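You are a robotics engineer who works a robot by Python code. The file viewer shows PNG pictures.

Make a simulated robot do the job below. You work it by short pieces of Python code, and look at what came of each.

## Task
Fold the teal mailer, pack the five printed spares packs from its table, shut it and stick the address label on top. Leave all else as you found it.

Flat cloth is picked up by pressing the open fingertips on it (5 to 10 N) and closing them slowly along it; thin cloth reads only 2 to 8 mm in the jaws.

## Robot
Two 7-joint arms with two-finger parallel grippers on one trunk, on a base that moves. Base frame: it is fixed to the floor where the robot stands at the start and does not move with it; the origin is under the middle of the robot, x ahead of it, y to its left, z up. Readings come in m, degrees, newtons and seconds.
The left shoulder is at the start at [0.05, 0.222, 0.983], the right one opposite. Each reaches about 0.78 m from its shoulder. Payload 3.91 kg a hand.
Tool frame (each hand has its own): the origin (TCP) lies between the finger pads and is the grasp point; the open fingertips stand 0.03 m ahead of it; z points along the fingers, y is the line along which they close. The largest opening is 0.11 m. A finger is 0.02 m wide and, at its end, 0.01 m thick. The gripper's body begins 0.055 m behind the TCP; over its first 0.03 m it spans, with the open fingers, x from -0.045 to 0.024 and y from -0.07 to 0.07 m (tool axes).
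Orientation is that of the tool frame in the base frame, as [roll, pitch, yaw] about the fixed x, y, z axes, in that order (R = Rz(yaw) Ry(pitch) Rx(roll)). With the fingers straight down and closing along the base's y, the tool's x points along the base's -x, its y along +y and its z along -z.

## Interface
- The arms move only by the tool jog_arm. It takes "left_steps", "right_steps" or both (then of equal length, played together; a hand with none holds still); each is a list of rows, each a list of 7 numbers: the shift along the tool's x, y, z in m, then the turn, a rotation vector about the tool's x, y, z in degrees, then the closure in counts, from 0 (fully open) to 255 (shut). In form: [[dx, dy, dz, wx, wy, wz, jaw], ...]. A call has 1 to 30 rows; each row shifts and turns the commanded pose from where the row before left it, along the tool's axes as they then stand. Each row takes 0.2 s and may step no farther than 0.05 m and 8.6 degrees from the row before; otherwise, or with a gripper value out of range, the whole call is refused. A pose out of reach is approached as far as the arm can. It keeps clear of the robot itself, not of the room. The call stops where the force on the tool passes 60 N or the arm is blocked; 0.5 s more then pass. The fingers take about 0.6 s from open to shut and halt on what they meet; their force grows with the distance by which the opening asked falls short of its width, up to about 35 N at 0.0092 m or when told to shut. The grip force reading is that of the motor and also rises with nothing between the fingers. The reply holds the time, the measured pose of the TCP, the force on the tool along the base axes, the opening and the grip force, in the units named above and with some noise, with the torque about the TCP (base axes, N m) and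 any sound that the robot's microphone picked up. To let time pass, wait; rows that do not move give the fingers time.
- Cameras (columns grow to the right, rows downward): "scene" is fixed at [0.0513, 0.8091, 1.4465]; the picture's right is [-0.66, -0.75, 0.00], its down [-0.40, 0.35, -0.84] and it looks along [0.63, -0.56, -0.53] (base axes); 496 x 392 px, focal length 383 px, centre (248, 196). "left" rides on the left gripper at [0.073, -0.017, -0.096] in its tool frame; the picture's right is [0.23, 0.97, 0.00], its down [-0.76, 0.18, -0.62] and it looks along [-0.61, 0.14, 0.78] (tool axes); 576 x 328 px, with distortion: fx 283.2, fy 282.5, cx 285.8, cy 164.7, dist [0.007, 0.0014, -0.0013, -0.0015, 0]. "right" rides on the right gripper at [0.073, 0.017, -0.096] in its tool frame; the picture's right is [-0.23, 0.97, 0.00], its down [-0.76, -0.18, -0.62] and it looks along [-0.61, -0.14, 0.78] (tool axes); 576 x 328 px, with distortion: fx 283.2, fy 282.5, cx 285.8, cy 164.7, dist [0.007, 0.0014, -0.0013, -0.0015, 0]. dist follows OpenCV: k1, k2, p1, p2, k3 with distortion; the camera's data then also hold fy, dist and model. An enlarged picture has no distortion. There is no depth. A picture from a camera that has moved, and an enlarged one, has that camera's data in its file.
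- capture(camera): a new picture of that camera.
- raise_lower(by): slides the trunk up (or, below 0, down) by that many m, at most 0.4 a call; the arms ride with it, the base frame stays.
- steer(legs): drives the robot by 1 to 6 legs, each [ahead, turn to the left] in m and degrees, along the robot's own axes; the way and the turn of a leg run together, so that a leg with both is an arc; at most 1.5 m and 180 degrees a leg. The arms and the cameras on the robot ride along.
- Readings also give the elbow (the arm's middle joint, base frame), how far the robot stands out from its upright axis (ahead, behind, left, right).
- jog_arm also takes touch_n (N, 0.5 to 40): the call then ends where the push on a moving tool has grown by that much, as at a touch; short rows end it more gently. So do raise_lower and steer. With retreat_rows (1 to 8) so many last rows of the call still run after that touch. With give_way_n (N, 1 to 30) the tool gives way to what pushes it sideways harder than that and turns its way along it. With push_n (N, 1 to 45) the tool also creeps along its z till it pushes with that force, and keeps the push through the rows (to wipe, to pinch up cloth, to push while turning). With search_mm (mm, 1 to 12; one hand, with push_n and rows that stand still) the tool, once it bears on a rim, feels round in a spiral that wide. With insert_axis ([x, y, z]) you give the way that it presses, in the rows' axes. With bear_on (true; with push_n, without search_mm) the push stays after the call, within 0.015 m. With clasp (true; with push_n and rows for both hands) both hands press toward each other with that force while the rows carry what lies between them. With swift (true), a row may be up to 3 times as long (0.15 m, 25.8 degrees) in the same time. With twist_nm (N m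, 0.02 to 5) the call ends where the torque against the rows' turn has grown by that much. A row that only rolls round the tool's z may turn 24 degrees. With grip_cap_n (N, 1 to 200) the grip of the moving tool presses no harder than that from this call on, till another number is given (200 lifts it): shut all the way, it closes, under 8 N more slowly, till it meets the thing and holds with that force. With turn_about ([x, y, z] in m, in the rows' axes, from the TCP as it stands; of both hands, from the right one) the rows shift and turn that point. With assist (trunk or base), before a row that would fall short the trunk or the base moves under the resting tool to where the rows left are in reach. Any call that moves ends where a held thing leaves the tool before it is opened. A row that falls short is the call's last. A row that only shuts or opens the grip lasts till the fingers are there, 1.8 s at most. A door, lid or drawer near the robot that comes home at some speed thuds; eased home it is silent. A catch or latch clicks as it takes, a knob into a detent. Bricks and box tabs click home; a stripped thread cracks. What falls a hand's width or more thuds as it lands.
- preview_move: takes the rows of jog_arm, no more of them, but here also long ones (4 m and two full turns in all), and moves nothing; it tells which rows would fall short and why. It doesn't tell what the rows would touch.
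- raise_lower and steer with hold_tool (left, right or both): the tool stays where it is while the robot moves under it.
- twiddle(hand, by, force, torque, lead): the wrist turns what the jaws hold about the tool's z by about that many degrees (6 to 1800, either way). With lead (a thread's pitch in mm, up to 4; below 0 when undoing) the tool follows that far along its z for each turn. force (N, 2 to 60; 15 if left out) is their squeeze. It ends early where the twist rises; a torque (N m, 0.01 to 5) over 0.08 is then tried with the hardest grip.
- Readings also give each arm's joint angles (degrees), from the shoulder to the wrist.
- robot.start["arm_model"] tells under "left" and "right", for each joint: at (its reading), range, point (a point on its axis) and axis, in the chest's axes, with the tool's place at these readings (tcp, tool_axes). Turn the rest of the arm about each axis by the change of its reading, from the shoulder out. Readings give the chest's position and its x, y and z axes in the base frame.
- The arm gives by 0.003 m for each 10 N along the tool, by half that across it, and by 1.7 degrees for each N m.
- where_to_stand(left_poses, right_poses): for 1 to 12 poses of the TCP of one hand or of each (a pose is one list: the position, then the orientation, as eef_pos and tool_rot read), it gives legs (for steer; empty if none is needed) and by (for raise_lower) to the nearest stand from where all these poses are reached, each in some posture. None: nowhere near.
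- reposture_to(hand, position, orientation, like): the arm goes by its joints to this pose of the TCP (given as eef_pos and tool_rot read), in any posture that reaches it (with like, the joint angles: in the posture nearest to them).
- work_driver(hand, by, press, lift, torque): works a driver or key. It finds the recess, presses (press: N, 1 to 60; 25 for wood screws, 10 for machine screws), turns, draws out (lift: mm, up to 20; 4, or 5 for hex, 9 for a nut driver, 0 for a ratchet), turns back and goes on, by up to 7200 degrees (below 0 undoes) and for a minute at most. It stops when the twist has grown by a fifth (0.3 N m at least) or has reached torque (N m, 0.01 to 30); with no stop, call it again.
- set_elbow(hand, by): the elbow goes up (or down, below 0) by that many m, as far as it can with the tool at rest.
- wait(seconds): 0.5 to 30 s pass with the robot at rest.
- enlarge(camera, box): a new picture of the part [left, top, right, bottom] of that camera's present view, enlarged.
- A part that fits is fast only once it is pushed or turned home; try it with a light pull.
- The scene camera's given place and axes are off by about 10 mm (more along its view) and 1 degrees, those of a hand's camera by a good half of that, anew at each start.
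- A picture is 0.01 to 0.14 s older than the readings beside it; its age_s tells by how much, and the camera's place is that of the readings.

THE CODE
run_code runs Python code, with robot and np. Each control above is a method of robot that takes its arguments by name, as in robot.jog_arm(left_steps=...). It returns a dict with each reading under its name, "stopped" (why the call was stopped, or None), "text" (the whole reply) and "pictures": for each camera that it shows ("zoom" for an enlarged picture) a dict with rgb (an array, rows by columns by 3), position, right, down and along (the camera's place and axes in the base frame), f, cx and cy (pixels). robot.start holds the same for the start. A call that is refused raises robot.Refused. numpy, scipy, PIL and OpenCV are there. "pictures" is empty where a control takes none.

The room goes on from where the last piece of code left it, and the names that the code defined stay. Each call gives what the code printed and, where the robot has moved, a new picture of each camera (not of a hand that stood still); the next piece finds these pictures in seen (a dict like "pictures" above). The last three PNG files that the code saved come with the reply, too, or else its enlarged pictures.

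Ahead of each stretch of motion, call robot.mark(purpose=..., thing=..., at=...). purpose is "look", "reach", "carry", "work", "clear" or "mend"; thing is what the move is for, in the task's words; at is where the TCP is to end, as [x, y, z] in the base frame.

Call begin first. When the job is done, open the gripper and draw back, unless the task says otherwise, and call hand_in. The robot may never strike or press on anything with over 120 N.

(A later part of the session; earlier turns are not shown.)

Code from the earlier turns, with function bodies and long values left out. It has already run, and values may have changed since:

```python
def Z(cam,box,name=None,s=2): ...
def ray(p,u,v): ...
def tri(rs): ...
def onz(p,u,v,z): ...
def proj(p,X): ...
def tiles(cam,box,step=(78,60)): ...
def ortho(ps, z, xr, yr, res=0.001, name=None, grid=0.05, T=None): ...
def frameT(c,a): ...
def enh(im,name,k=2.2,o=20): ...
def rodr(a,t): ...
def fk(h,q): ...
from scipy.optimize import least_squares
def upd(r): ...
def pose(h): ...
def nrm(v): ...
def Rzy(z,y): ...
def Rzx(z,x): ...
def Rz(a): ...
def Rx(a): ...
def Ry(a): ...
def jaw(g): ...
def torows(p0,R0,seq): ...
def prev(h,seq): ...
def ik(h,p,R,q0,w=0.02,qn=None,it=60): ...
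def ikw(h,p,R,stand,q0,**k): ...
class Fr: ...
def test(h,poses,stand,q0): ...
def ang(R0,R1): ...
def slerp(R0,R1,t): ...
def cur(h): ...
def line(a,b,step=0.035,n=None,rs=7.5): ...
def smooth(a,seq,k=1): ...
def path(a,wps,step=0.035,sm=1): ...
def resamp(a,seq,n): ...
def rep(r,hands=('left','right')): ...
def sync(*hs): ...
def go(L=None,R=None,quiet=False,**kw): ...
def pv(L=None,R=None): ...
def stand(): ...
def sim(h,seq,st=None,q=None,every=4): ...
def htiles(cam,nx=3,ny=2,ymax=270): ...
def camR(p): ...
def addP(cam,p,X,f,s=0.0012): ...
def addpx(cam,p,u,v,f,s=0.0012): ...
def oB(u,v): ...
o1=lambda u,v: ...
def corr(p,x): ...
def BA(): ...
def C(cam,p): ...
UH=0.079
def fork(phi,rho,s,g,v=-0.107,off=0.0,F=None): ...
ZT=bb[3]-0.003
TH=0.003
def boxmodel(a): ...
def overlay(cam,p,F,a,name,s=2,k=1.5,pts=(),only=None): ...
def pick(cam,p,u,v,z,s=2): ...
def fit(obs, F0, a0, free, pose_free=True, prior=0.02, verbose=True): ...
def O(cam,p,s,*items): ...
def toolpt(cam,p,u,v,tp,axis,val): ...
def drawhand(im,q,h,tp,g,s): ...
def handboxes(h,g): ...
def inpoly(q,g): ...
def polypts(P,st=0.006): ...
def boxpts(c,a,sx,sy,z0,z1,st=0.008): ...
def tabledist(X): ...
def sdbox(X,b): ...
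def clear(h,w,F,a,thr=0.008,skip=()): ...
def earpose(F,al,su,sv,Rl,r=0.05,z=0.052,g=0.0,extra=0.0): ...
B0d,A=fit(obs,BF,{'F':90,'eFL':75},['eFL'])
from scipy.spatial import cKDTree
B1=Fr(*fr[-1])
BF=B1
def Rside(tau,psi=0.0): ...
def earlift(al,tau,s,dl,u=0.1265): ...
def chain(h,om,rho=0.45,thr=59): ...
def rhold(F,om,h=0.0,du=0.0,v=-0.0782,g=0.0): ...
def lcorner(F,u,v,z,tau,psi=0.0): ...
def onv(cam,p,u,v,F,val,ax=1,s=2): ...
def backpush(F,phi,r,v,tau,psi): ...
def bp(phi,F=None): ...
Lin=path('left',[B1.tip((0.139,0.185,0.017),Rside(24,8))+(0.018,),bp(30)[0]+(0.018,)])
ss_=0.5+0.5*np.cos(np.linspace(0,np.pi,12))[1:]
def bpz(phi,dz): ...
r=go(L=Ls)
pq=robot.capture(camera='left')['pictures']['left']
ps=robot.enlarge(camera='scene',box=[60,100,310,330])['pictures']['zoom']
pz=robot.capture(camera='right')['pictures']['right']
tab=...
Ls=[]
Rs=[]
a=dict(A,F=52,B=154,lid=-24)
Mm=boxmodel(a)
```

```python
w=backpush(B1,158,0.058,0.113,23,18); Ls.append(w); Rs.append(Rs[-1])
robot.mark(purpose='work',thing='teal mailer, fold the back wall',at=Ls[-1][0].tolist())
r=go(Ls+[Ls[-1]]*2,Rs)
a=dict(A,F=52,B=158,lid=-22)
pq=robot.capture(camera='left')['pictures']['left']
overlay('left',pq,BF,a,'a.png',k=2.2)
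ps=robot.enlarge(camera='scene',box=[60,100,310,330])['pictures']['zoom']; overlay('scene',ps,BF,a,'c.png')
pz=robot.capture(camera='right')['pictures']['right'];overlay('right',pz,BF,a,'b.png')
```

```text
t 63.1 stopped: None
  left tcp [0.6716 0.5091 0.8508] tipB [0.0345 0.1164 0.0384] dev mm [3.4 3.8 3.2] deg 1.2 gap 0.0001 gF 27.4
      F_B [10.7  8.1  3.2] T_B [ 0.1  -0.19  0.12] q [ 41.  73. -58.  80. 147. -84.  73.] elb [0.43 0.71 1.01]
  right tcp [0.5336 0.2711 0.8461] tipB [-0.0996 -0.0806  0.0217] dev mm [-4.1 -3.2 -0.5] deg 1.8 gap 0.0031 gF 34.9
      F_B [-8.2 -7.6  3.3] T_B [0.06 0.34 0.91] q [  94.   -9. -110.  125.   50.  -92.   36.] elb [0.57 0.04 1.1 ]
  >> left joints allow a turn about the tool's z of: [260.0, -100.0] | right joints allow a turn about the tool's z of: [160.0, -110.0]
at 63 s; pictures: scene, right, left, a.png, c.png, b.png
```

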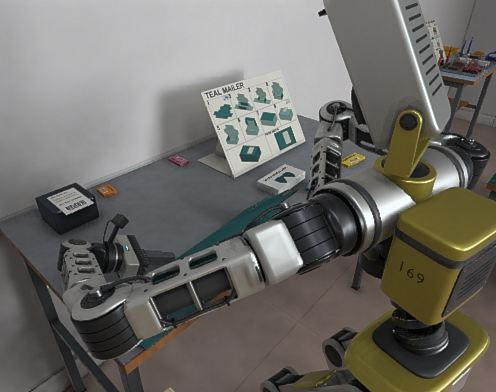

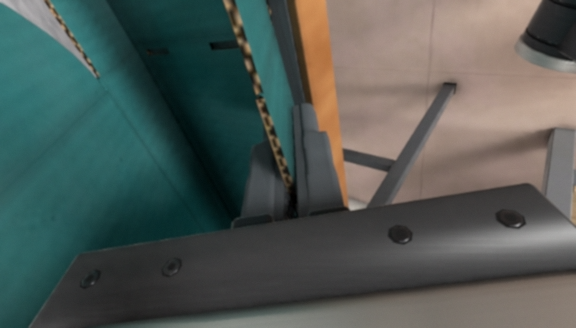

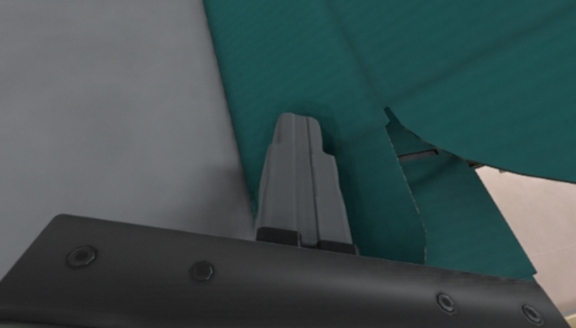

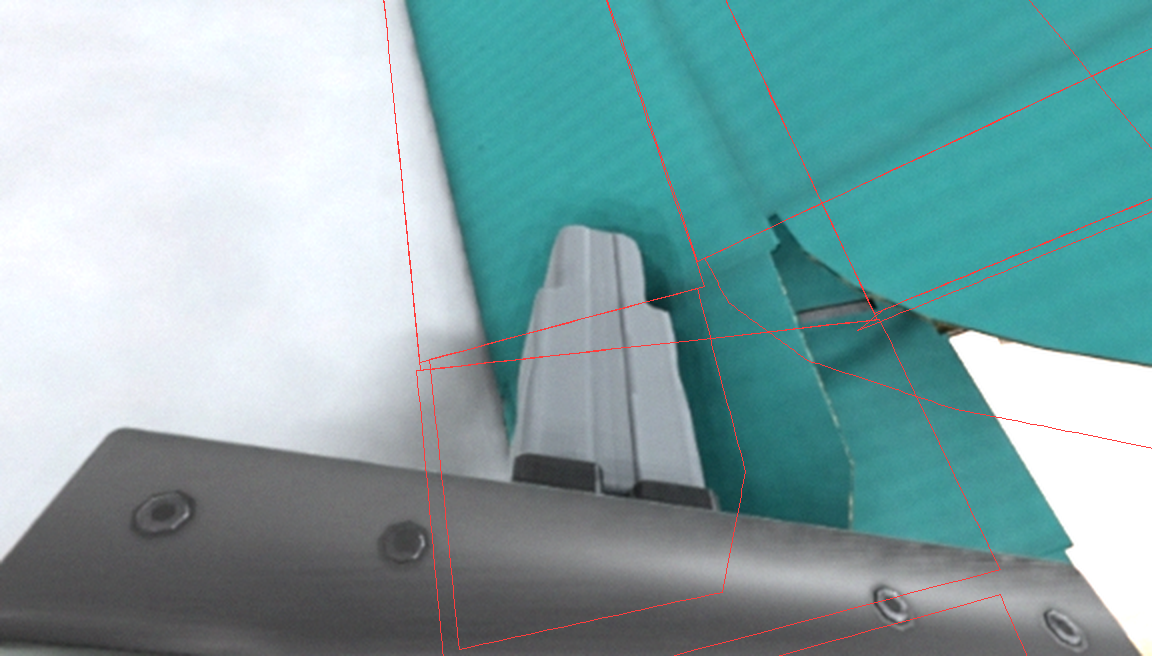

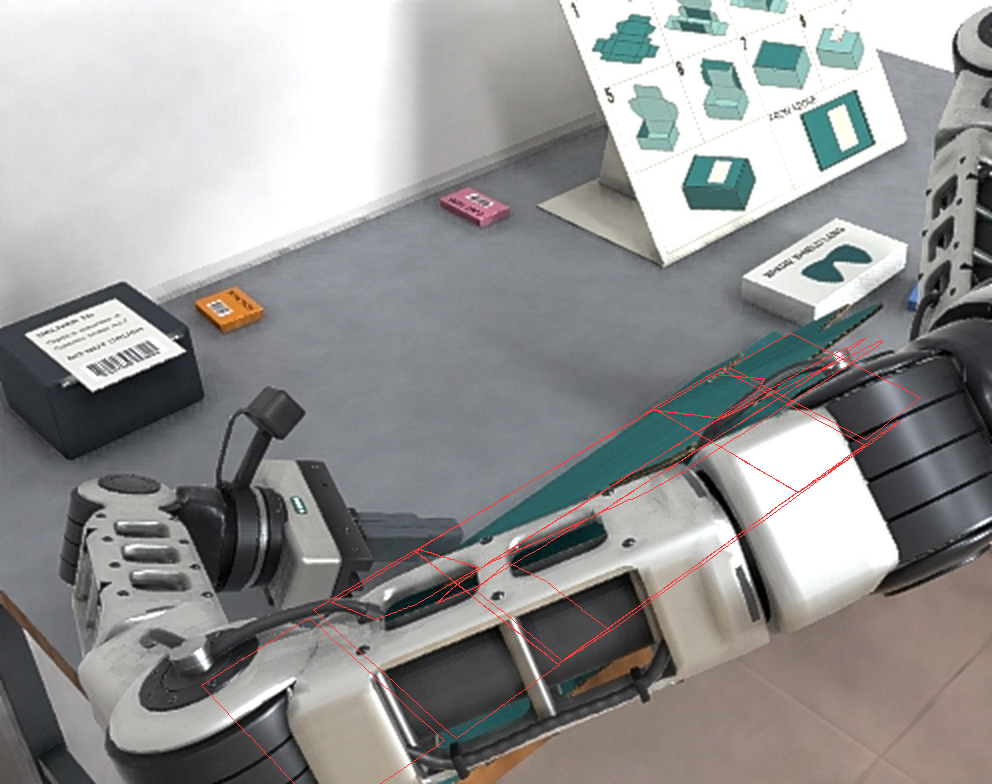

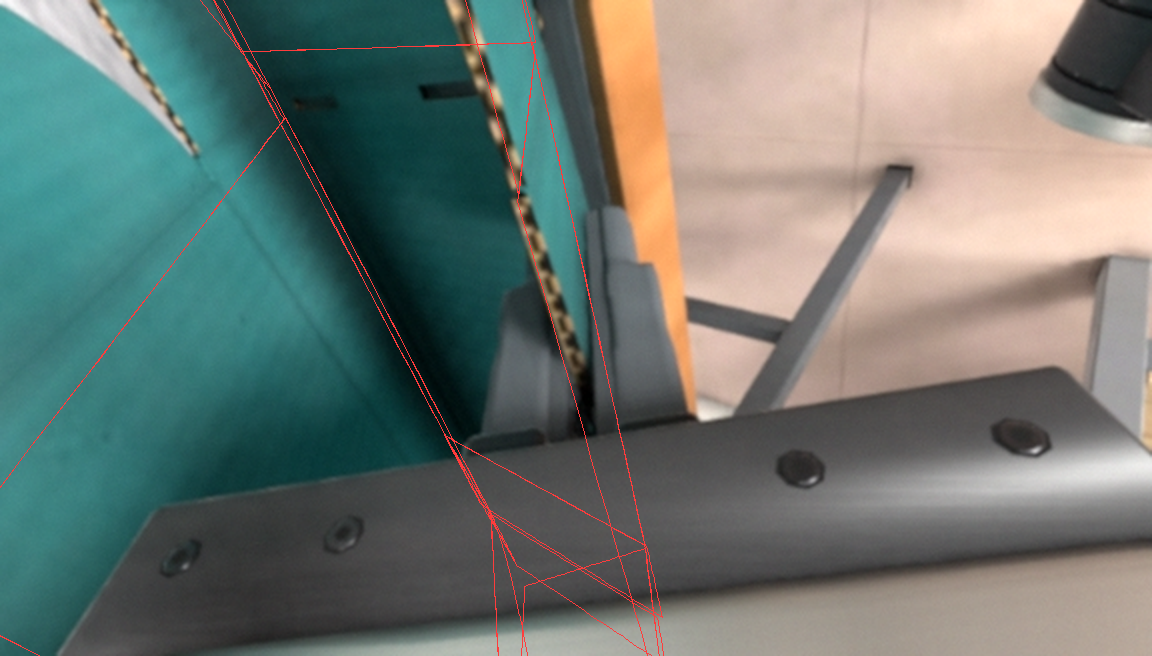

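```python
class Fr6(Fr):
    def __init__(s,x):
        s.x=np.array(x,float); s.c=np.array([x[0],x[1],ZT+x[3]]); s.a=x[2]; s.R=Rz(x[2])@Ry(x[4])@Rx(x[5])
def fit6(obs,F0,a0,free):
    rs=[ray(C(c,p),u,v) for c,p,u,v,f in obs]
    def res(x):
        F=Fr6(x[:6]); a=dict(a0); a.update(zip(free,x[6:])); M=boxmodel(a); r=[]
        for (o,d),ob in zip(rs,obs):
            f=ob[4]
            if isinstance(f[0],str) and len(f)==3:
                A_=F.p(M[f[0]][f[1]]);B_=F.p(M[f[0]][f[2]]); n=nrm(np.cross(d,B_-A_)); r.append((A_-o)@n)
            else:
                if isinstance(f[0],str): X=M[f[0]][f[1]] if len(f)==2 else M[f[0]][f[1]]*(1-f[3])+M[f[0]][f[2]]*f[3]
                else: X=np.array(f,float)
                e1=nrm(np.cross(d,[0.3,0.2,1])); e2=np.cross(d,e1); X=F.p(X)-o; r+=[X@e1,X@e2]
        return np.r_[np.array(r)*1000,(x[:6]-x0[:6])/np.array([.02,.02,6,.01,5,5])]
    x0=np.r_[F0.c[:2],F0.a,0,0,0,[a0.get(k,0) for k in free]]
    o=least_squares(res,x0,x_scale=[.01,.01,2,.01,2,2]+[5]*len(free))
    a=dict(a0); a.update({k:round(float(v),1) for k,v in zip(free,o.x[6:])})
    print('pose',o.x[:6],a,'res mm',np.round(o.fun[:-6],1)); return Fr6(o.x[:6]),a
obs=O('left',pq,2,(772,215,('lid',3)),(778,246,('B',2)),(851,470,('eBL',3)),(1071,546,('oL',3)),(430,110,('B',0,3)),(490,360,('B',0,3)),(955,337,('oL',0)))+\
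    O('right',pz,2,(317,103,(0.0418,-0.1164,TH)),(421,93,(-0.0255,-0.1164,TH)),(198,155,('B',1)),(520,200,('F',1)),(578,370,('F',1,2)))
F6,a6=fit6(obs,B1,a,['B','F','eBL','oL'])
overlay('left',pq,F6,a6,'a.png',k=2.2);overlay('right',pz,F6,a6,'b.png',k=2.2)
```

```text
pose [0.6303 0.372  9.7266 0.0014 0.5591 1.4653] {'F': 52.6, 'eFL': 71.2, 'B': 135.4, 'lid': -22, 'eBL': -17.9, 'oL': -4.3} res mm [ 0.2  1.2  1.4  0.2 -0.4 -0.6  4.9 -1.3 -0.3 -0.4 -8.1  0.1 -0.7  0.8 -1.4  0.4  0.8 -1.1 -0.1  0.3  0.3]
at 63 s; pictures: a.png, b.png
```

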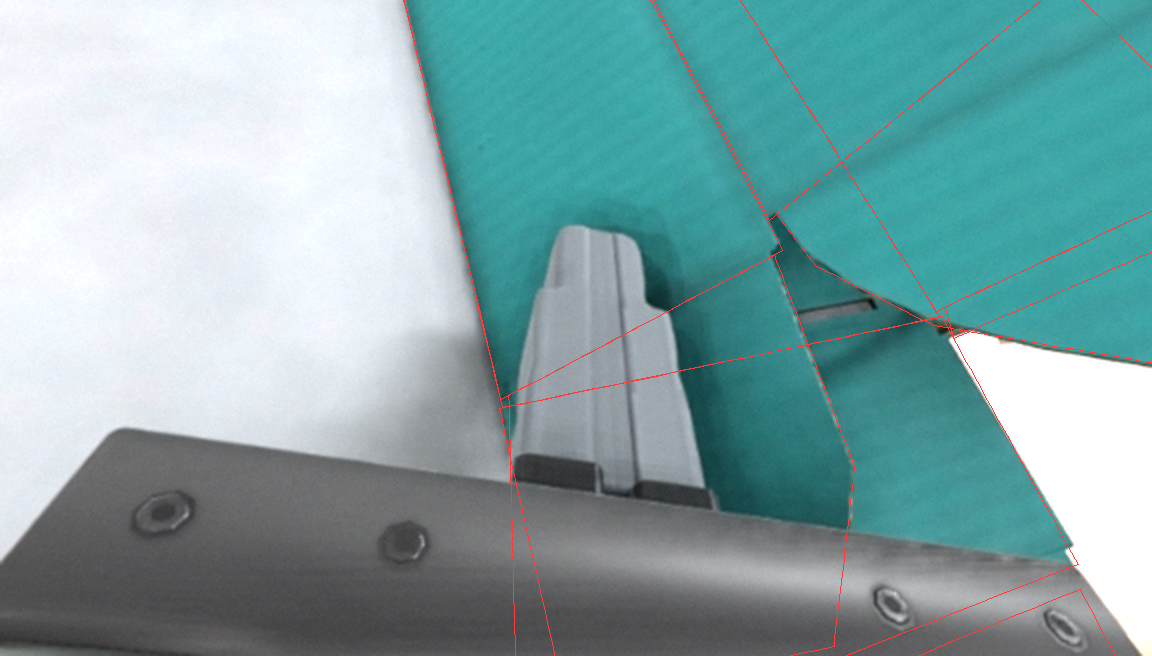

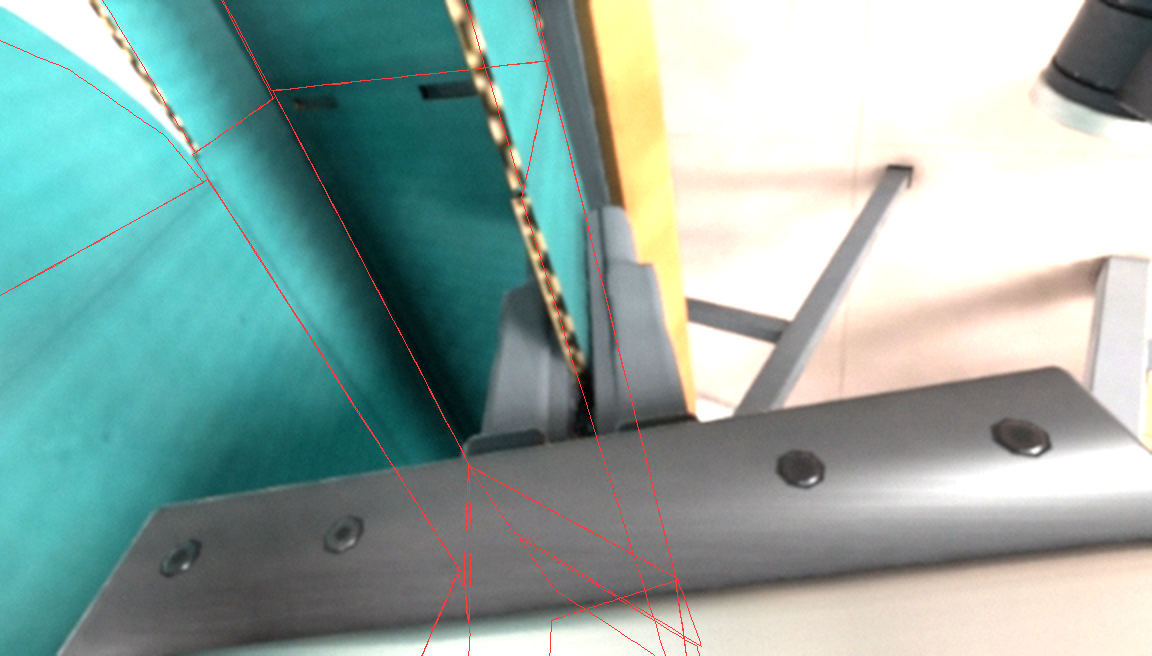

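```python
p,R=pose('left'); t=F6.inv(p+0.03*R[:,2]); print(t,clear('left',(p,R,0),F6,a6,0.004))
obs2=[o for o in obs if o[4] not in (('oL',3),('eBL',3))]+O('left',pq,2,(874,303,(-0.0582,0.1164,TH)),(800,319,(-0.0255,0.1164,TH)))[:1]
F6,a6=fit6(obs2,B1,a,['B','F'])
t=F6.inv(p+0.03*R[:,2]); print(t,clear('left',(p,R,0),F6,a6,0.004,skip=('eBL',)))
pq2=robot.enlarge(camera='left',box=[230,80,450,260])['pictures']['zoom']
overlay('left',pq2,F6,dict(a6,eBL=0),'a.png',k=2.2)
```

```text
[0.0536 0.1034 0.0348] ['tip+/B -3.4', 'tip-/B 0.6', 'tip+/eBL -1.8', 'fin+/eBL -1.7', 'rail/eBL -1.0', 'motor/eBL 2.8']
pose [ 0.6313  0.3724  9.0372  0.0025 -0.4466  1.8023] {'F': 54.2, 'eFL': 71.2, 'B': 136.3, 'lid': -22} res mm [-0.1  0.3  1.  -0.6  0.4  1.4 -7.4  1.4 -0.4  0.  -2.   0.6  0.6 -0.2 -1.1  0.2  0.6  4.4 -0.8]
[0.052  0.104  0.0322] ['tip+/B -4.8', 'tip-/B -0.9']
at 63 s; pictures: a.png
```

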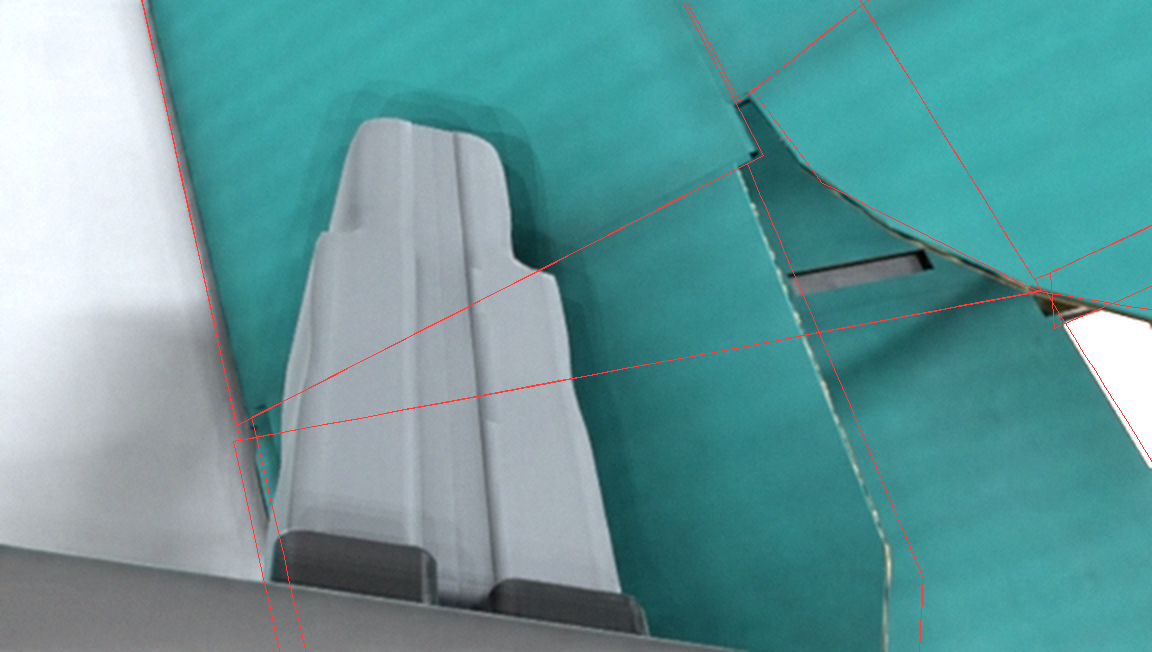

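```python
Ls=path('left',[B1.tip((0.046,0.109,0.0345),Rside(23,18))+(0.006,),B1.tip((0.0445,0.107,0.027),Rside(24,18))+(0.004,)])
r=go(L=Ls+[Ls[-1]]*2); rep(r,('right',))
pq=robot.capture(camera='left')['pictures']['left']
overlay('left',pq,BF,a,'a.png',k=2.2)
pz=robot.capture(camera='right')['pictures']['right'];overlay('right',pz,BF,a,'b.png')
```

```text
t 64.6 stopped: None
  left tcp [0.6852 0.5007 0.8481] tipB [0.0467 0.1069 0.0356] dev mm [2.2 0.2 8.4] deg 0.6 gap 0.0001 gF 27.0
      F_B [ 0.4  5.8 14.1] T_B [-0.16  0.21 -0.09] q [ 43.  70. -58.  77. 145. -85.  75.] elb [0.45 0.7  1.  ]
  >> left joints allow a turn about the tool's z of: [260.0, -100.0]
t 64.6 stopped: None
  right tcp [0.536  0.272  0.8453] tipB [-0.0968 -0.0806  0.0211] dev mm [-1.7 -2.3 -1.3] deg 1.1 gap 0.0028 gF 35.1
      F_B [-3.4 -3.1  1.1] T_B [-0.5   0.09  0.24] q [  94.  -10. -111.  124.   50.  -93.   37.] elb [0.57 0.04 1.09]
  >> left joints allow a turn about the tool's z of: [260.0, -100.0]
at 65 s; pictures: scene, left, a.png, b.png
```

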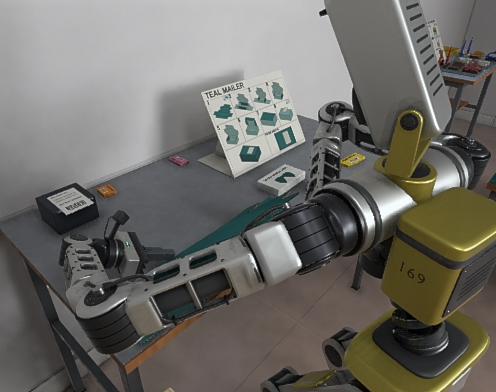

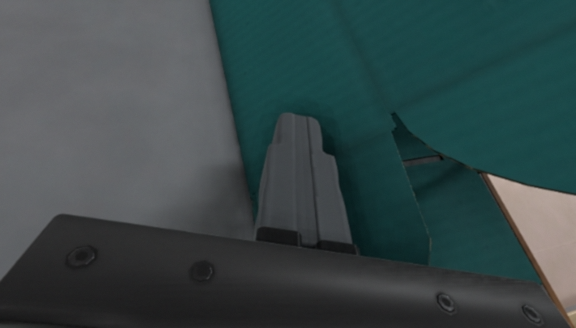

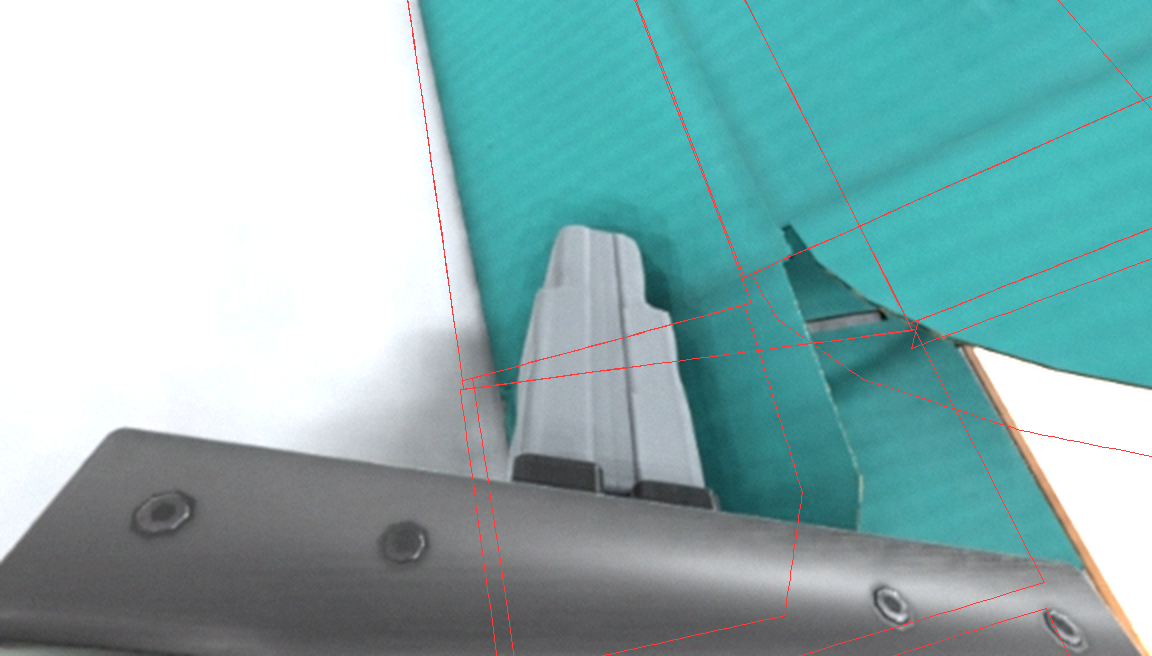

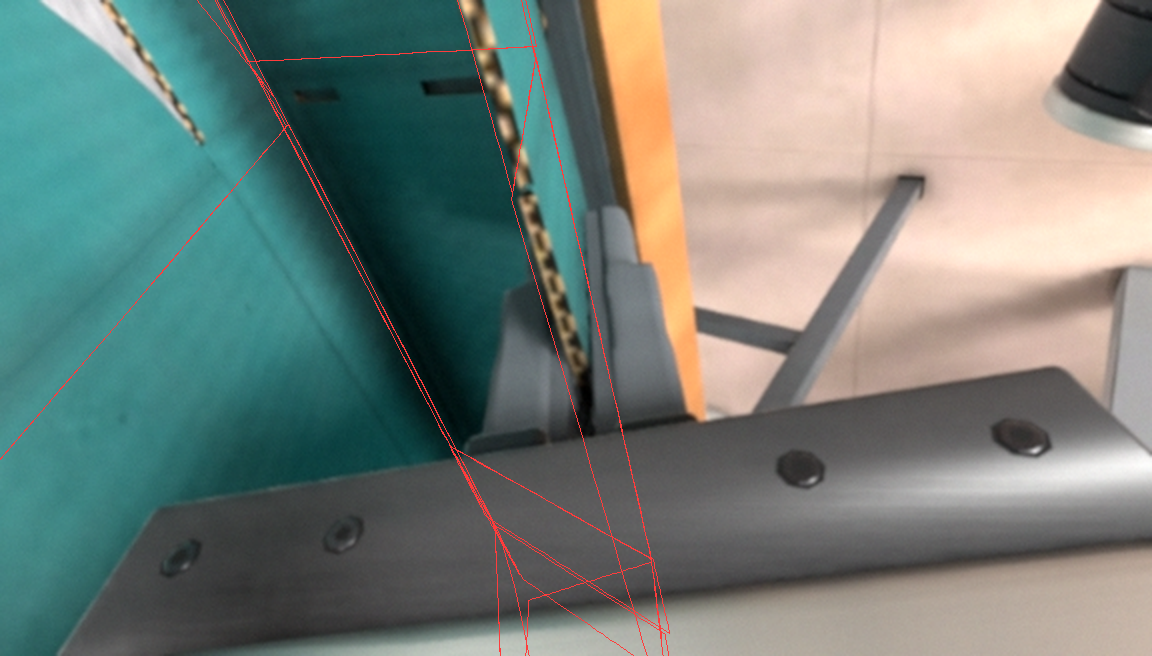

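```python
obs=O('left',pq,2,(787,226,('lid',3)),(790,258,('B',2)),(440,90,('B',0,3)),(495,360,('B',0,3)),(885,313,(-0.0582,0.1164,TH)))+\
    O('right',pz,2,(319,95,(0.0418,-0.1164,TH)),(424,88,(-0.0255,-0.1164,TH)),(203,145,('B',1)),(526,195,('F',1)),(581,370,('F',1,2)))
F6,a6=fit6(obs,B1,dict(a,lid=0),['B','F'])
print(clear('right',pose('right')+(0,),F6,a6,0.02,skip=('F','eFR','base','oR')))
pv(R=[rhold(B1,om) for om in (49,46,43,40)])
Z('scene',[160,160,330,290],'a.png')
```

```text
pose [ 0.6363  0.3672  7.0676  0.0005 -0.1708  1.3981] {'F': 53.1, 'eFL': 71.2, 'B': 138.0, 'lid': 0} res mm [-0.3  1.1  1.  -0.4  0.4  0.2  3.2 -0.5  1.4 -0.4  0.1  0.3  2.5  0.1 -0.   0.5  0.5]
['house/tuck 16.9']
4 rows: every row is in reach
at 65 s; pictures: scene, a.png
```

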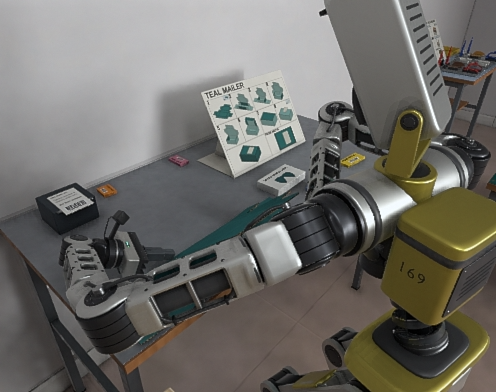

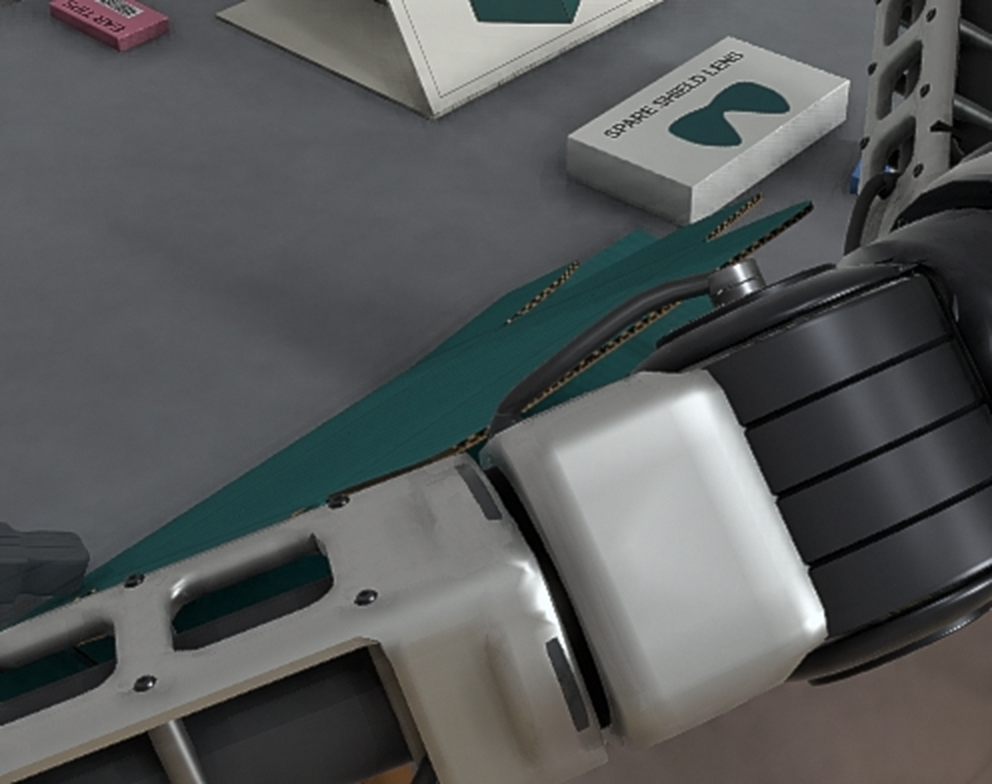

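```python
tabr=np.array([[58,.056,.13,14,18],[72,.050,.111,14,18],[90,.044,.107,16,18],[138,.042,.106,23,18]])
Ls=[backpush(B1,p,*[np.interp(p,tabr[:,0],tabr[:,i]) for i in range(1,5)]) for p in (140,128,114,100,86,74,64)]
Ls+=line(Ls[-1],backpush(B1,50,0.056,0.168,24,10),0.02)
Rs=[cur('right')]*2+[rhold(B1,om) for om in (54,57,60,62)]
for w in Ls: print(B1.inv(w[0]+0.03*w[1][:,2]),clear('left',w,B1,None,0.012))
pv(Ls,Rs)
robot.mark(purpose='reach',thing='teal mailer, left back ear',at=Ls[-1][0].tolist())
r=go(Ls,Rs)
a=dict(A,F=62,B=65)
pq=robot.capture(camera='left')['pictures']['left']
overlay('left',pq,BF,a,'a.png',k=2.2)
ps=robot.enlarge(camera='scene',box=[60,100,310,330])['pictures']['zoom']; overlay('scene',ps,BF,a,'c.png')
pz=robot.capture(camera='right')['pictures']['right'];overlay('right',pz,BF,a,'b.png')
```

```text
[0.0558 0.106  0.0391] []
[0.0638 0.1062 0.0434] []
[0.0735 0.1065 0.0461] []
[0.0829 0.1068 0.0464] []
[0.0946 0.1079 0.0459] []
[0.1061 0.1106 0.0451] []
[0.1159 0.1219 0.043 ] []
[0.1195 0.1371 0.0401] []
[0.1232 0.1525 0.0373] []
[0.1268 0.168  0.0345] []
10 rows: every row is in reach
t 67.1 stopped: None
  left tcp [0.7558 0.5685 0.8472] tipB [0.1273 0.1669 0.0343] dev mm [ 0.5 -1.2  0.1] deg 0.5 gap 0.0001 gF 27.4
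      F_B [ 1.6  0.1 -0.2] T_B [0. 0. 0.] q [ 54.  58. -57.  45. 138. -99.  73.] elb [0.49 0.67 0.99]
  right tcp [0.5464 0.2742 0.8509] tipB [-0.0903 -0.0792  0.0241] dev mm [ 0.4 -0.9 -1. ] deg 0.6 gap 0.0028 gF 34.8
      F_B [-0.3 -0.1 -1.1] T_B [-0.16 -0.05  0.01] q [  94.   -5. -105.  120.   59.  -88.   28.] elb [0.57 0.02 1.09]
  >> left joints allow a turn about the tool's z of: [250.0, -100.0] | right joints allow a turn about the tool's z of: [170.0, -210.0]
at 67 s; pictures: scene, right, left, a.png, c.png, b.png
```

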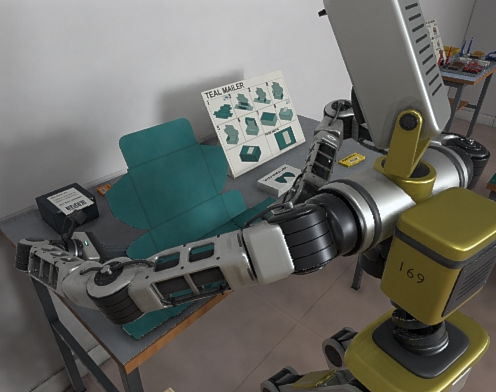

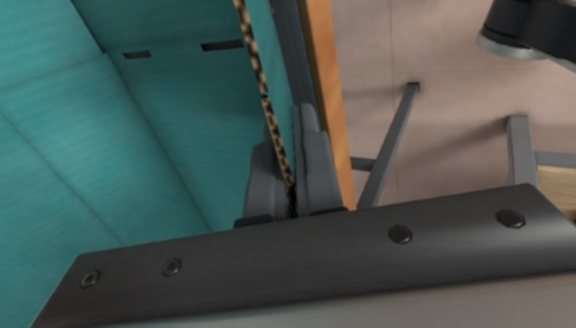

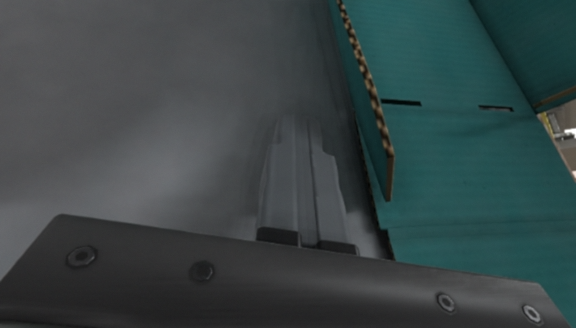

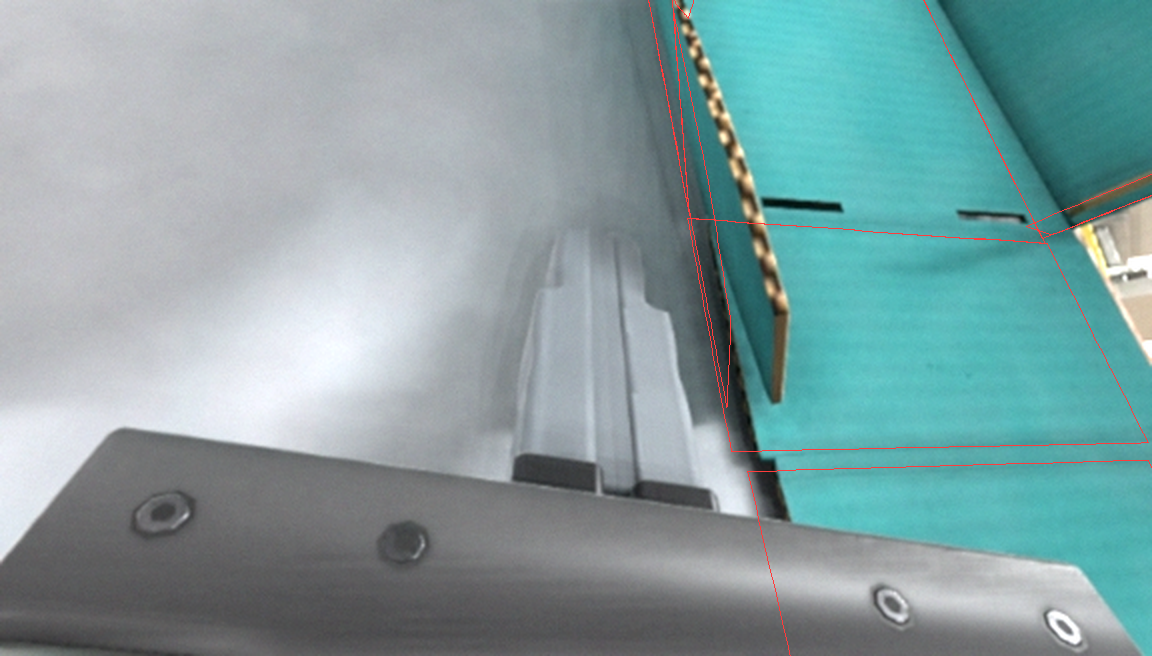

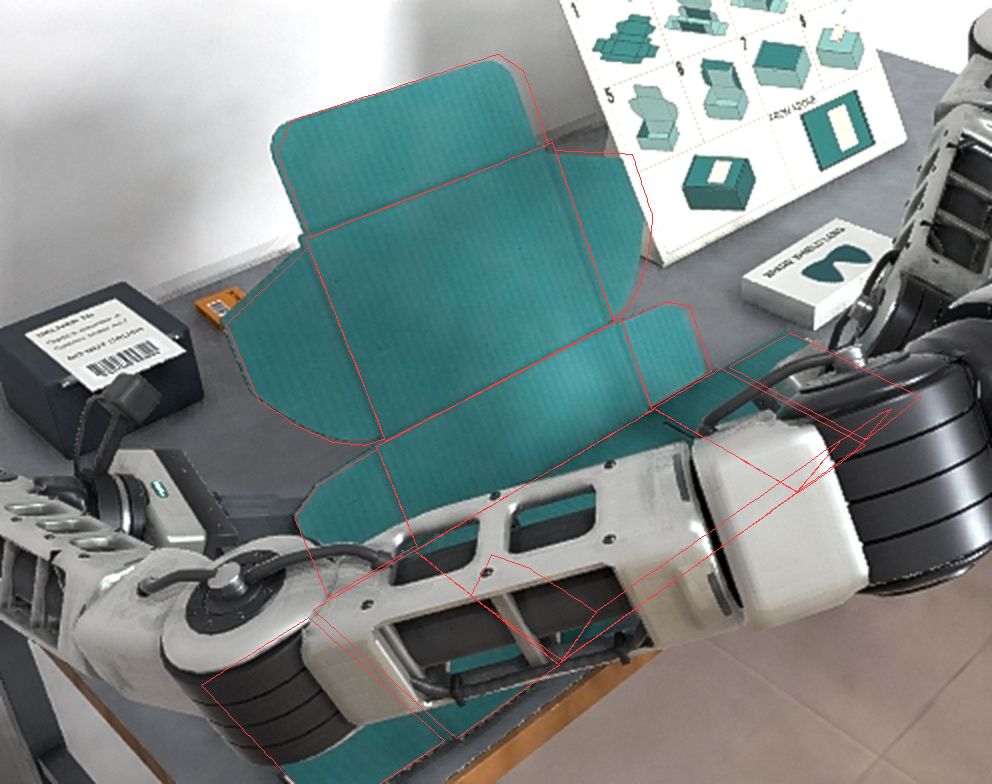

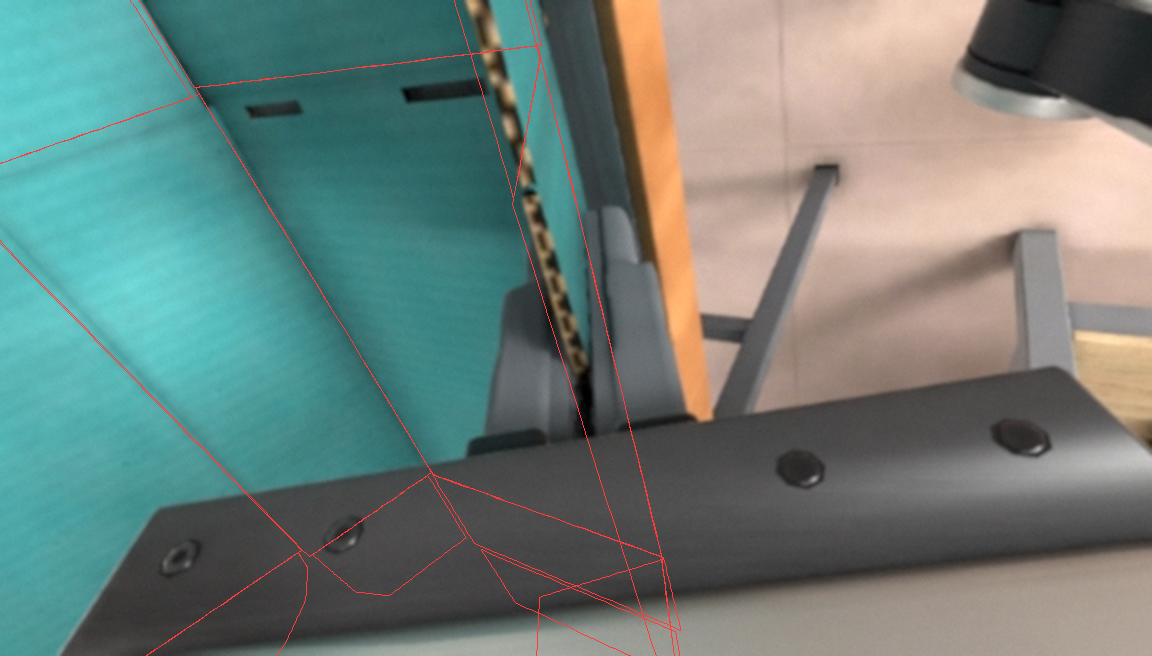

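```python
pq=robot.capture(camera='left')['pictures']['left'];pz=robot.capture(camera='right')['pictures']['right']
obs=O('left',pq,2,(993,216,(-0.0418,0.1164,TH)),(842,207,(0.0255,0.1164,TH)),(761,458,(0.08,0.2065,TH)),(782,308,('eBL',2)),(738,160,('eBL',3)),(1068,212,('eFL',0)))+\
    O('right',pz,2,(274,109,(0.0418,-0.1164,TH)),(403,95,(-0.0255,-0.1164,TH)),(530,195,('F',1)),(581,370,('F',1,2)),(130,360,('B',1,2)))+\
    O('scene',ps,2,(301,236,('lid',2)),(546,142,('lid',1)),(620,318,('B',1)),(381,444,('B',2)),(667,303,('eBR',3)))
F6,a6=fit6(obs,B1,a,['B','F','eBL','lid'])
overlay('left',pq,F6,a6,'a.png',k=2.2)
```

```text
pose [0.6393 0.363  5.9175 0.0035 0.7512 1.1734] {'F': 60.0, 'eFL': 71.2, 'B': 63.2, 'eBL': 3.7, 'lid': -1.7} res mm [-0.9  0.1 -0.9 -0.3 -2.9 -0.9 -0.7  0.1  1.6  1.3  6.   0.9  3.5 -1.4  2.3 -0.7 -0.2 -0.   0.1  3.4  0.6  0.3 -0.6  2.9  0.2  2.2 -1.9 -1.4 -1.6  0.6]
at 67 s; pictures: a.png
```

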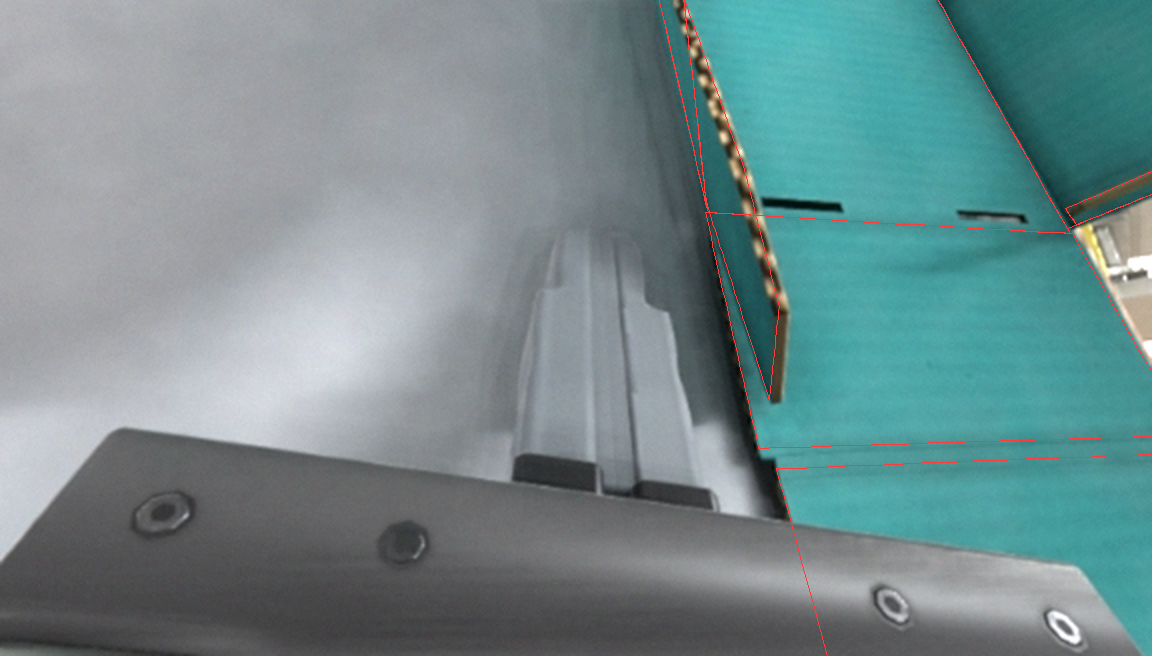

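```python
B2=Fr(0.641,0.363,5.7)
def bear(F,al,phi,Rl,a=0.042,r=0.052,sv=1,g=0.0,dz=0.0):
    f=np.radians(phi); w=np.array([np.cos(f),0,np.sin(f)]); ni=np.array([-np.sin(f),0,np.cos(f)]); t=np.radians(al); V=np.array([0,sv,0.])
    e=V*np.cos(t)+ni*np.sin(t); m=-V*np.sin(t)+ni*np.cos(t)   # m: folding direction
    # support of the finger (tip 28 mm, then thicker)
    sup=0.01*(abs(m@Rl[:,0])+abs(m@Rl[:,1]))+max(0,-0.022*(m@Rl[:,2]))
    return F.tip(np.array([UH,sv*0.12,0.0015+dz])+a*w+r*e-(0.0015+sup)*m,Rl,g)
def Rhand(tau,psi,roll,sv=1):
    Rl=Rside(tau,psi)@Rz(roll)
    if sv<0:
        M=np.diag([1,-1,1]); Rl=M@Rl@M
    return Rl
te=np.array([ # al, phi, tau, psi, roll, a, r
[0,68,26,10,0,.052,.05],[20,74,30,2,-5,.048,.052],[45,74,40,-8,-25,.042,.054],[70,70,52,-18,-55,.038,.054],[95,66,62,-28,-85,.036,.054],[120,62,70,-35,-108,.036,.054],[147,57,76,-40,-124,.036,.054]])
def ep(al,F=None,sv=1):
    t=[np.interp(al,te[:,0],te[:,i]) for i in range(1,7)]
    return bear(F or B2,al,t[0],Rhand(t[1],t[2],t[3],sv),t[4],t[5],sv=sv,dz=0.004),t[0]
Ls=[]
for al in [0,10,20,28,36,44,52,60,68,76,84,92,100,108,116,124,132,140,147]:
    w,phi=ep(al); Ls.append(w)
    print(al,B2.inv(w[0]+0.03*w[1][:,2]),np.round(B2.R.T@w[1][:,0],2),'%.1f'%ang(Ls[max(0,len(Ls)-2)][1],w[1]),clear('left',w,B2,dict(A,F=62,B=phi,eBL=al),0.006))
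sim('left',Ls,every=3)
```

```text
0 [0.1125 0.17   0.048 ] [-0.08 -0.43  0.9 ] 0.0 ['tip+/eBL -1.4', 'fin+/eBL 0.7']
10 [0.1004 0.1727 0.051 ] [-0.01 -0.47  0.88] 5.9 ['tip+/eBL -0.1', 'fin+/eBL 2.4']
20 [0.0878 0.1737 0.0529] [ 0.07 -0.5   0.86] 6.0 ['tip+/eBL 0.0', 'fin+/eBL 4.4']
28 [0.0794 0.1728 0.0533] [ 0.21 -0.53  0.82] 9.1 ['tip+/eBL -0.3', 'fin+/eBL 5.1']
36 [0.0712 0.1707 0.0537] [ 0.35 -0.54  0.77] 9.2 ['tip+/eBL -0.4', 'fin+/eBL 5.7']
44 [0.0633 0.1674 0.054 ] [ 0.48 -0.52  0.7 ] 9.3 ['tip+/eBL 0.2']
52 [0.0573 0.1625 0.055 ] [ 0.65 -0.46  0.61] 12.2 ['tip+/eBL -0.3']
60 [0.0523 0.1564 0.0561] [ 0.79 -0.36  0.5 ] 12.7 ['tip+/eBL -0.4']
68 [0.0488 0.1508 0.057 ] [ 0.9  -0.22  0.38] 12.8 ['tip+/eBL -0.0']
76 [0.0462 0.1447 0.0582] [ 0.96 -0.05  0.27] 12.7 ['tip+/eBL 0.3']
84 [0.0445 0.1381 0.0595] [0.98 0.14 0.17] 12.8 ['tip+/eBL 0.9']
92 [0.0436 0.131  0.0604] [0.94 0.33 0.07] 12.9 ['tip+/eBL 1.7']
100 [0.0438 0.1234 0.0614] [0.87 0.49 0.  ] 10.9 ['tip+/eBL 2.0']
108 [0.0451 0.1156 0.0622] [ 0.79  0.62 -0.05] 9.8 ['tip+/eBL 2.0']
116 [0.0475 0.1078 0.0624] [ 0.68  0.73 -0.09] 9.8 ['tip+/eBL 1.9']
124 [0.0509 0.1002 0.062 ] [ 0.57  0.81 -0.11] 8.1 ['tip+/eBL 2.0']
132 [0.0555 0.0928 0.0609] [ 0.48  0.87 -0.13] 6.4 ['tip+/eBL 2.3']
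140 [0.0608 0.0861 0.059 ] [ 0.38  0.92 -0.13] 6.4 ['tip+/eBL 2.5']
147 [0.0661 0.0808 0.0568] [ 0.29  0.95 -0.14] 5.6 ['tip+/eBL 2.6']
   0 e=0.000 [ 50.  65. -55.  56. 141. -95.  76.] elb [0.47 0.69 1.  ] d=0.54
   3 e=0.000 [ 41.  83. -56.  83. 146. -72.  95.] elb [0.4  0.73 1.05] d=0.47
   6 e=0.000 [ 40.  94. -57. 102. 138. -55. 133.] elb [0.37 0.74 1.09] d=0.40
   9 e=0.000 [-11. 120. -20. 116. 155. -31. 164.] elb [0.4  0.7  1.22] d=0.35
   11 e=0.067 [-19. 135. -18. 121. 164. -21. 172.] elb [0.44 0.65 1.27] d=0.32
   12 e=0.125 [-22. 142. -16. 122. 164. -20. 172.] elb [0.45 0.62 1.29] d=0.32
   13 e=0.178 [-24. 147. -15. 121. 164. -20. 172.] elb [0.46 0.6  1.3 ] d=0.32
   14 e=0.217 [-26. 147. -13. 122. 164. -17. 172.] elb [0.47 0.59 1.3 ] d=0.32
   15 e=0.251 [-28. 147. -12. 123. 164. -15. 172.] elb [0.48 0.59 1.29] d=0.32
   16 e=0.277 [-29. 147. -10. 123. 164. -12. 172.] elb [0.48 0.59 1.29] d=0.31
   17 e=0.302 [-31. 147.  -9. 124. 164.  -8. 172.] elb [0.49 0.59 1.29] d=0.31
   18 e=0.321 [-32. 147.  -7. 125. 164.  -4. 172.] elb [0.49 0.59 1.28] d=0.31
at 67 s; pictures: none, as the robot has not moved
```

```python
te=np.array([ # al, phi, tau, psi, roll, a, r
[0,68,26,10,0,.052,.05],[20,74,32,4,8,.048,.052],[45,74,43,0,26,.042,.054],[70,70,54,-3,45,.038,.054],[95,66,63,-6,64,.036,.054],[120,62,70,-10,82,.036,.054],[147,57,75,-14,102,.036,.054]])
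Ls=[]
for al in [0,10,20,28,36,44,52,60,68,76,84,92,100,108,116,124,132,140,147]:
    w,phi=ep(al); Ls.append(w)
    print(al,B2.inv(w[0]+0.03*w[1][:,2]),np.round(B2.R.T@w[1][:,0],2),'%.1f'%ang(Ls[max(0,len(Ls)-2)][1],w[1]),clear('left',w,B2,dict(A,F=62,B=phi+6,eBL=al),0.01,skip=('eBL',)),clear('left',w,B2,dict(A,F=62,B=phi,eBL=al),0.003))
sim('left',Ls,every=3); pv(L=path('left',[Ls[0]+(0.012,)])+Ls[1:])
```

```text
0 [0.1125 0.17   0.048 ] [-0.08 -0.43  0.9 ] 0.0 [] ['tip+/eBL -1.4', 'fin+/eBL 0.7']
10 [0.1009 0.1728 0.0508] [-0.13 -0.47  0.87] 4.8 [] ['tip+/eBL -0.2', 'fin+/eBL 2.6']
20 [0.0888 0.174  0.0526] [-0.18 -0.51  0.84] 4.7 [] ['tip+/eBL -0.4']
28 [0.0808 0.1736 0.0529] [-0.26 -0.55  0.79] 6.2 [] ['tip+/eBL 1.1']
36 [0.0724 0.1717 0.0533] [-0.35 -0.59  0.73] 6.2 [] ['tip+/eBL 0.0']
44 [0.0641 0.1683 0.0537] [-0.43 -0.61  0.67] 6.1 [] ['tip+/eBL 0.6', 'tip-/eBL 2.8']
52 [0.0575 0.1627 0.0549] [-0.51 -0.62  0.59] 6.4 ['rail/wL 9.5'] ['tip+/eBL 0.2', 'tip-/eBL 1.3']
60 [0.0524 0.1566 0.0561] [-0.59 -0.62  0.51] 6.5 [] ['tip+/eBL 0.1', 'tip-/eBL -0.1']
68 [0.0492 0.152  0.0568] [-0.66 -0.61  0.44] 6.4 ['rail/wL 8.0'] ['tip+/eBL 2.3', 'tip-/eBL 0.0']
76 [0.0466 0.1463 0.0581] [-0.72 -0.59  0.36] 6.1 [] ['tip-/eBL 1.6']
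84 [0.0446 0.1395 0.0594] [-0.78 -0.55  0.29] 6.0 [] ['tip-/eBL 0.9']
92 [0.0435 0.1317 0.0605] [-0.84 -0.5   0.22] 6.0 [] ['tip-/eBL 0.5']
100 [0.0438 0.123  0.0614] [-0.88 -0.45  0.16] 5.5 [] ['tip-/eBL 1.6']
108 [0.0456 0.1139 0.0619] [-0.91 -0.39  0.11] 5.1 [] ['tip-/eBL 1.5']
116 [0.0483 0.106  0.0619] [-0.94 -0.33  0.07] 5.1 [] ['tip-/eBL 1.4']
124 [0.0512 0.0998 0.0618] [-0.96 -0.26  0.03] 5.1 [] ['tip-/eBL 2.3']
132 [0.0551 0.0933 0.0611] [-0.98 -0.19 -0.  ] 5.0 [] ['tip-/eBL 2.6']
140 [0.0601 0.0868 0.0595] [-0.99 -0.11 -0.03] 5.0 [] []
147 [0.0653 0.0814 0.0573] [-1.   -0.04 -0.05] 4.4 [] ['tip-/eBL 2.7']
   0 e=0.000 [ 50.  65. -55.  56. 141. -95.  76.] elb [0.47 0.69 1.  ] d=0.54
   3 e=0.000 [ 42.  80. -54.  81. 141. -77.  71.] elb [0.41 0.73 1.04] d=0.47
   6 e=0.000 [ 42.  88. -54.  97. 132. -67.  66.] elb [0.39 0.74 1.07] d=0.42
   9 e=0.000 [ 44.  89. -52. 107. 117. -66.  66.] elb [0.38 0.74 1.08] d=0.38
   12 e=0.000 [ 48.  84. -49. 114. 104. -72.  67.] elb [0.4  0.73 1.06] d=0.35
   15 e=0.000 [ 52.  75. -49. 115.  93. -80.  64.] elb [0.44 0.72 1.04] d=0.35
   18 e=0.000 [ 56.  67. -51. 113.  87. -87.  55.] elb [0.47 0.7  1.02] d=0.36
20 rows: every row is in reach
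at 67 s; pictures: scene
```

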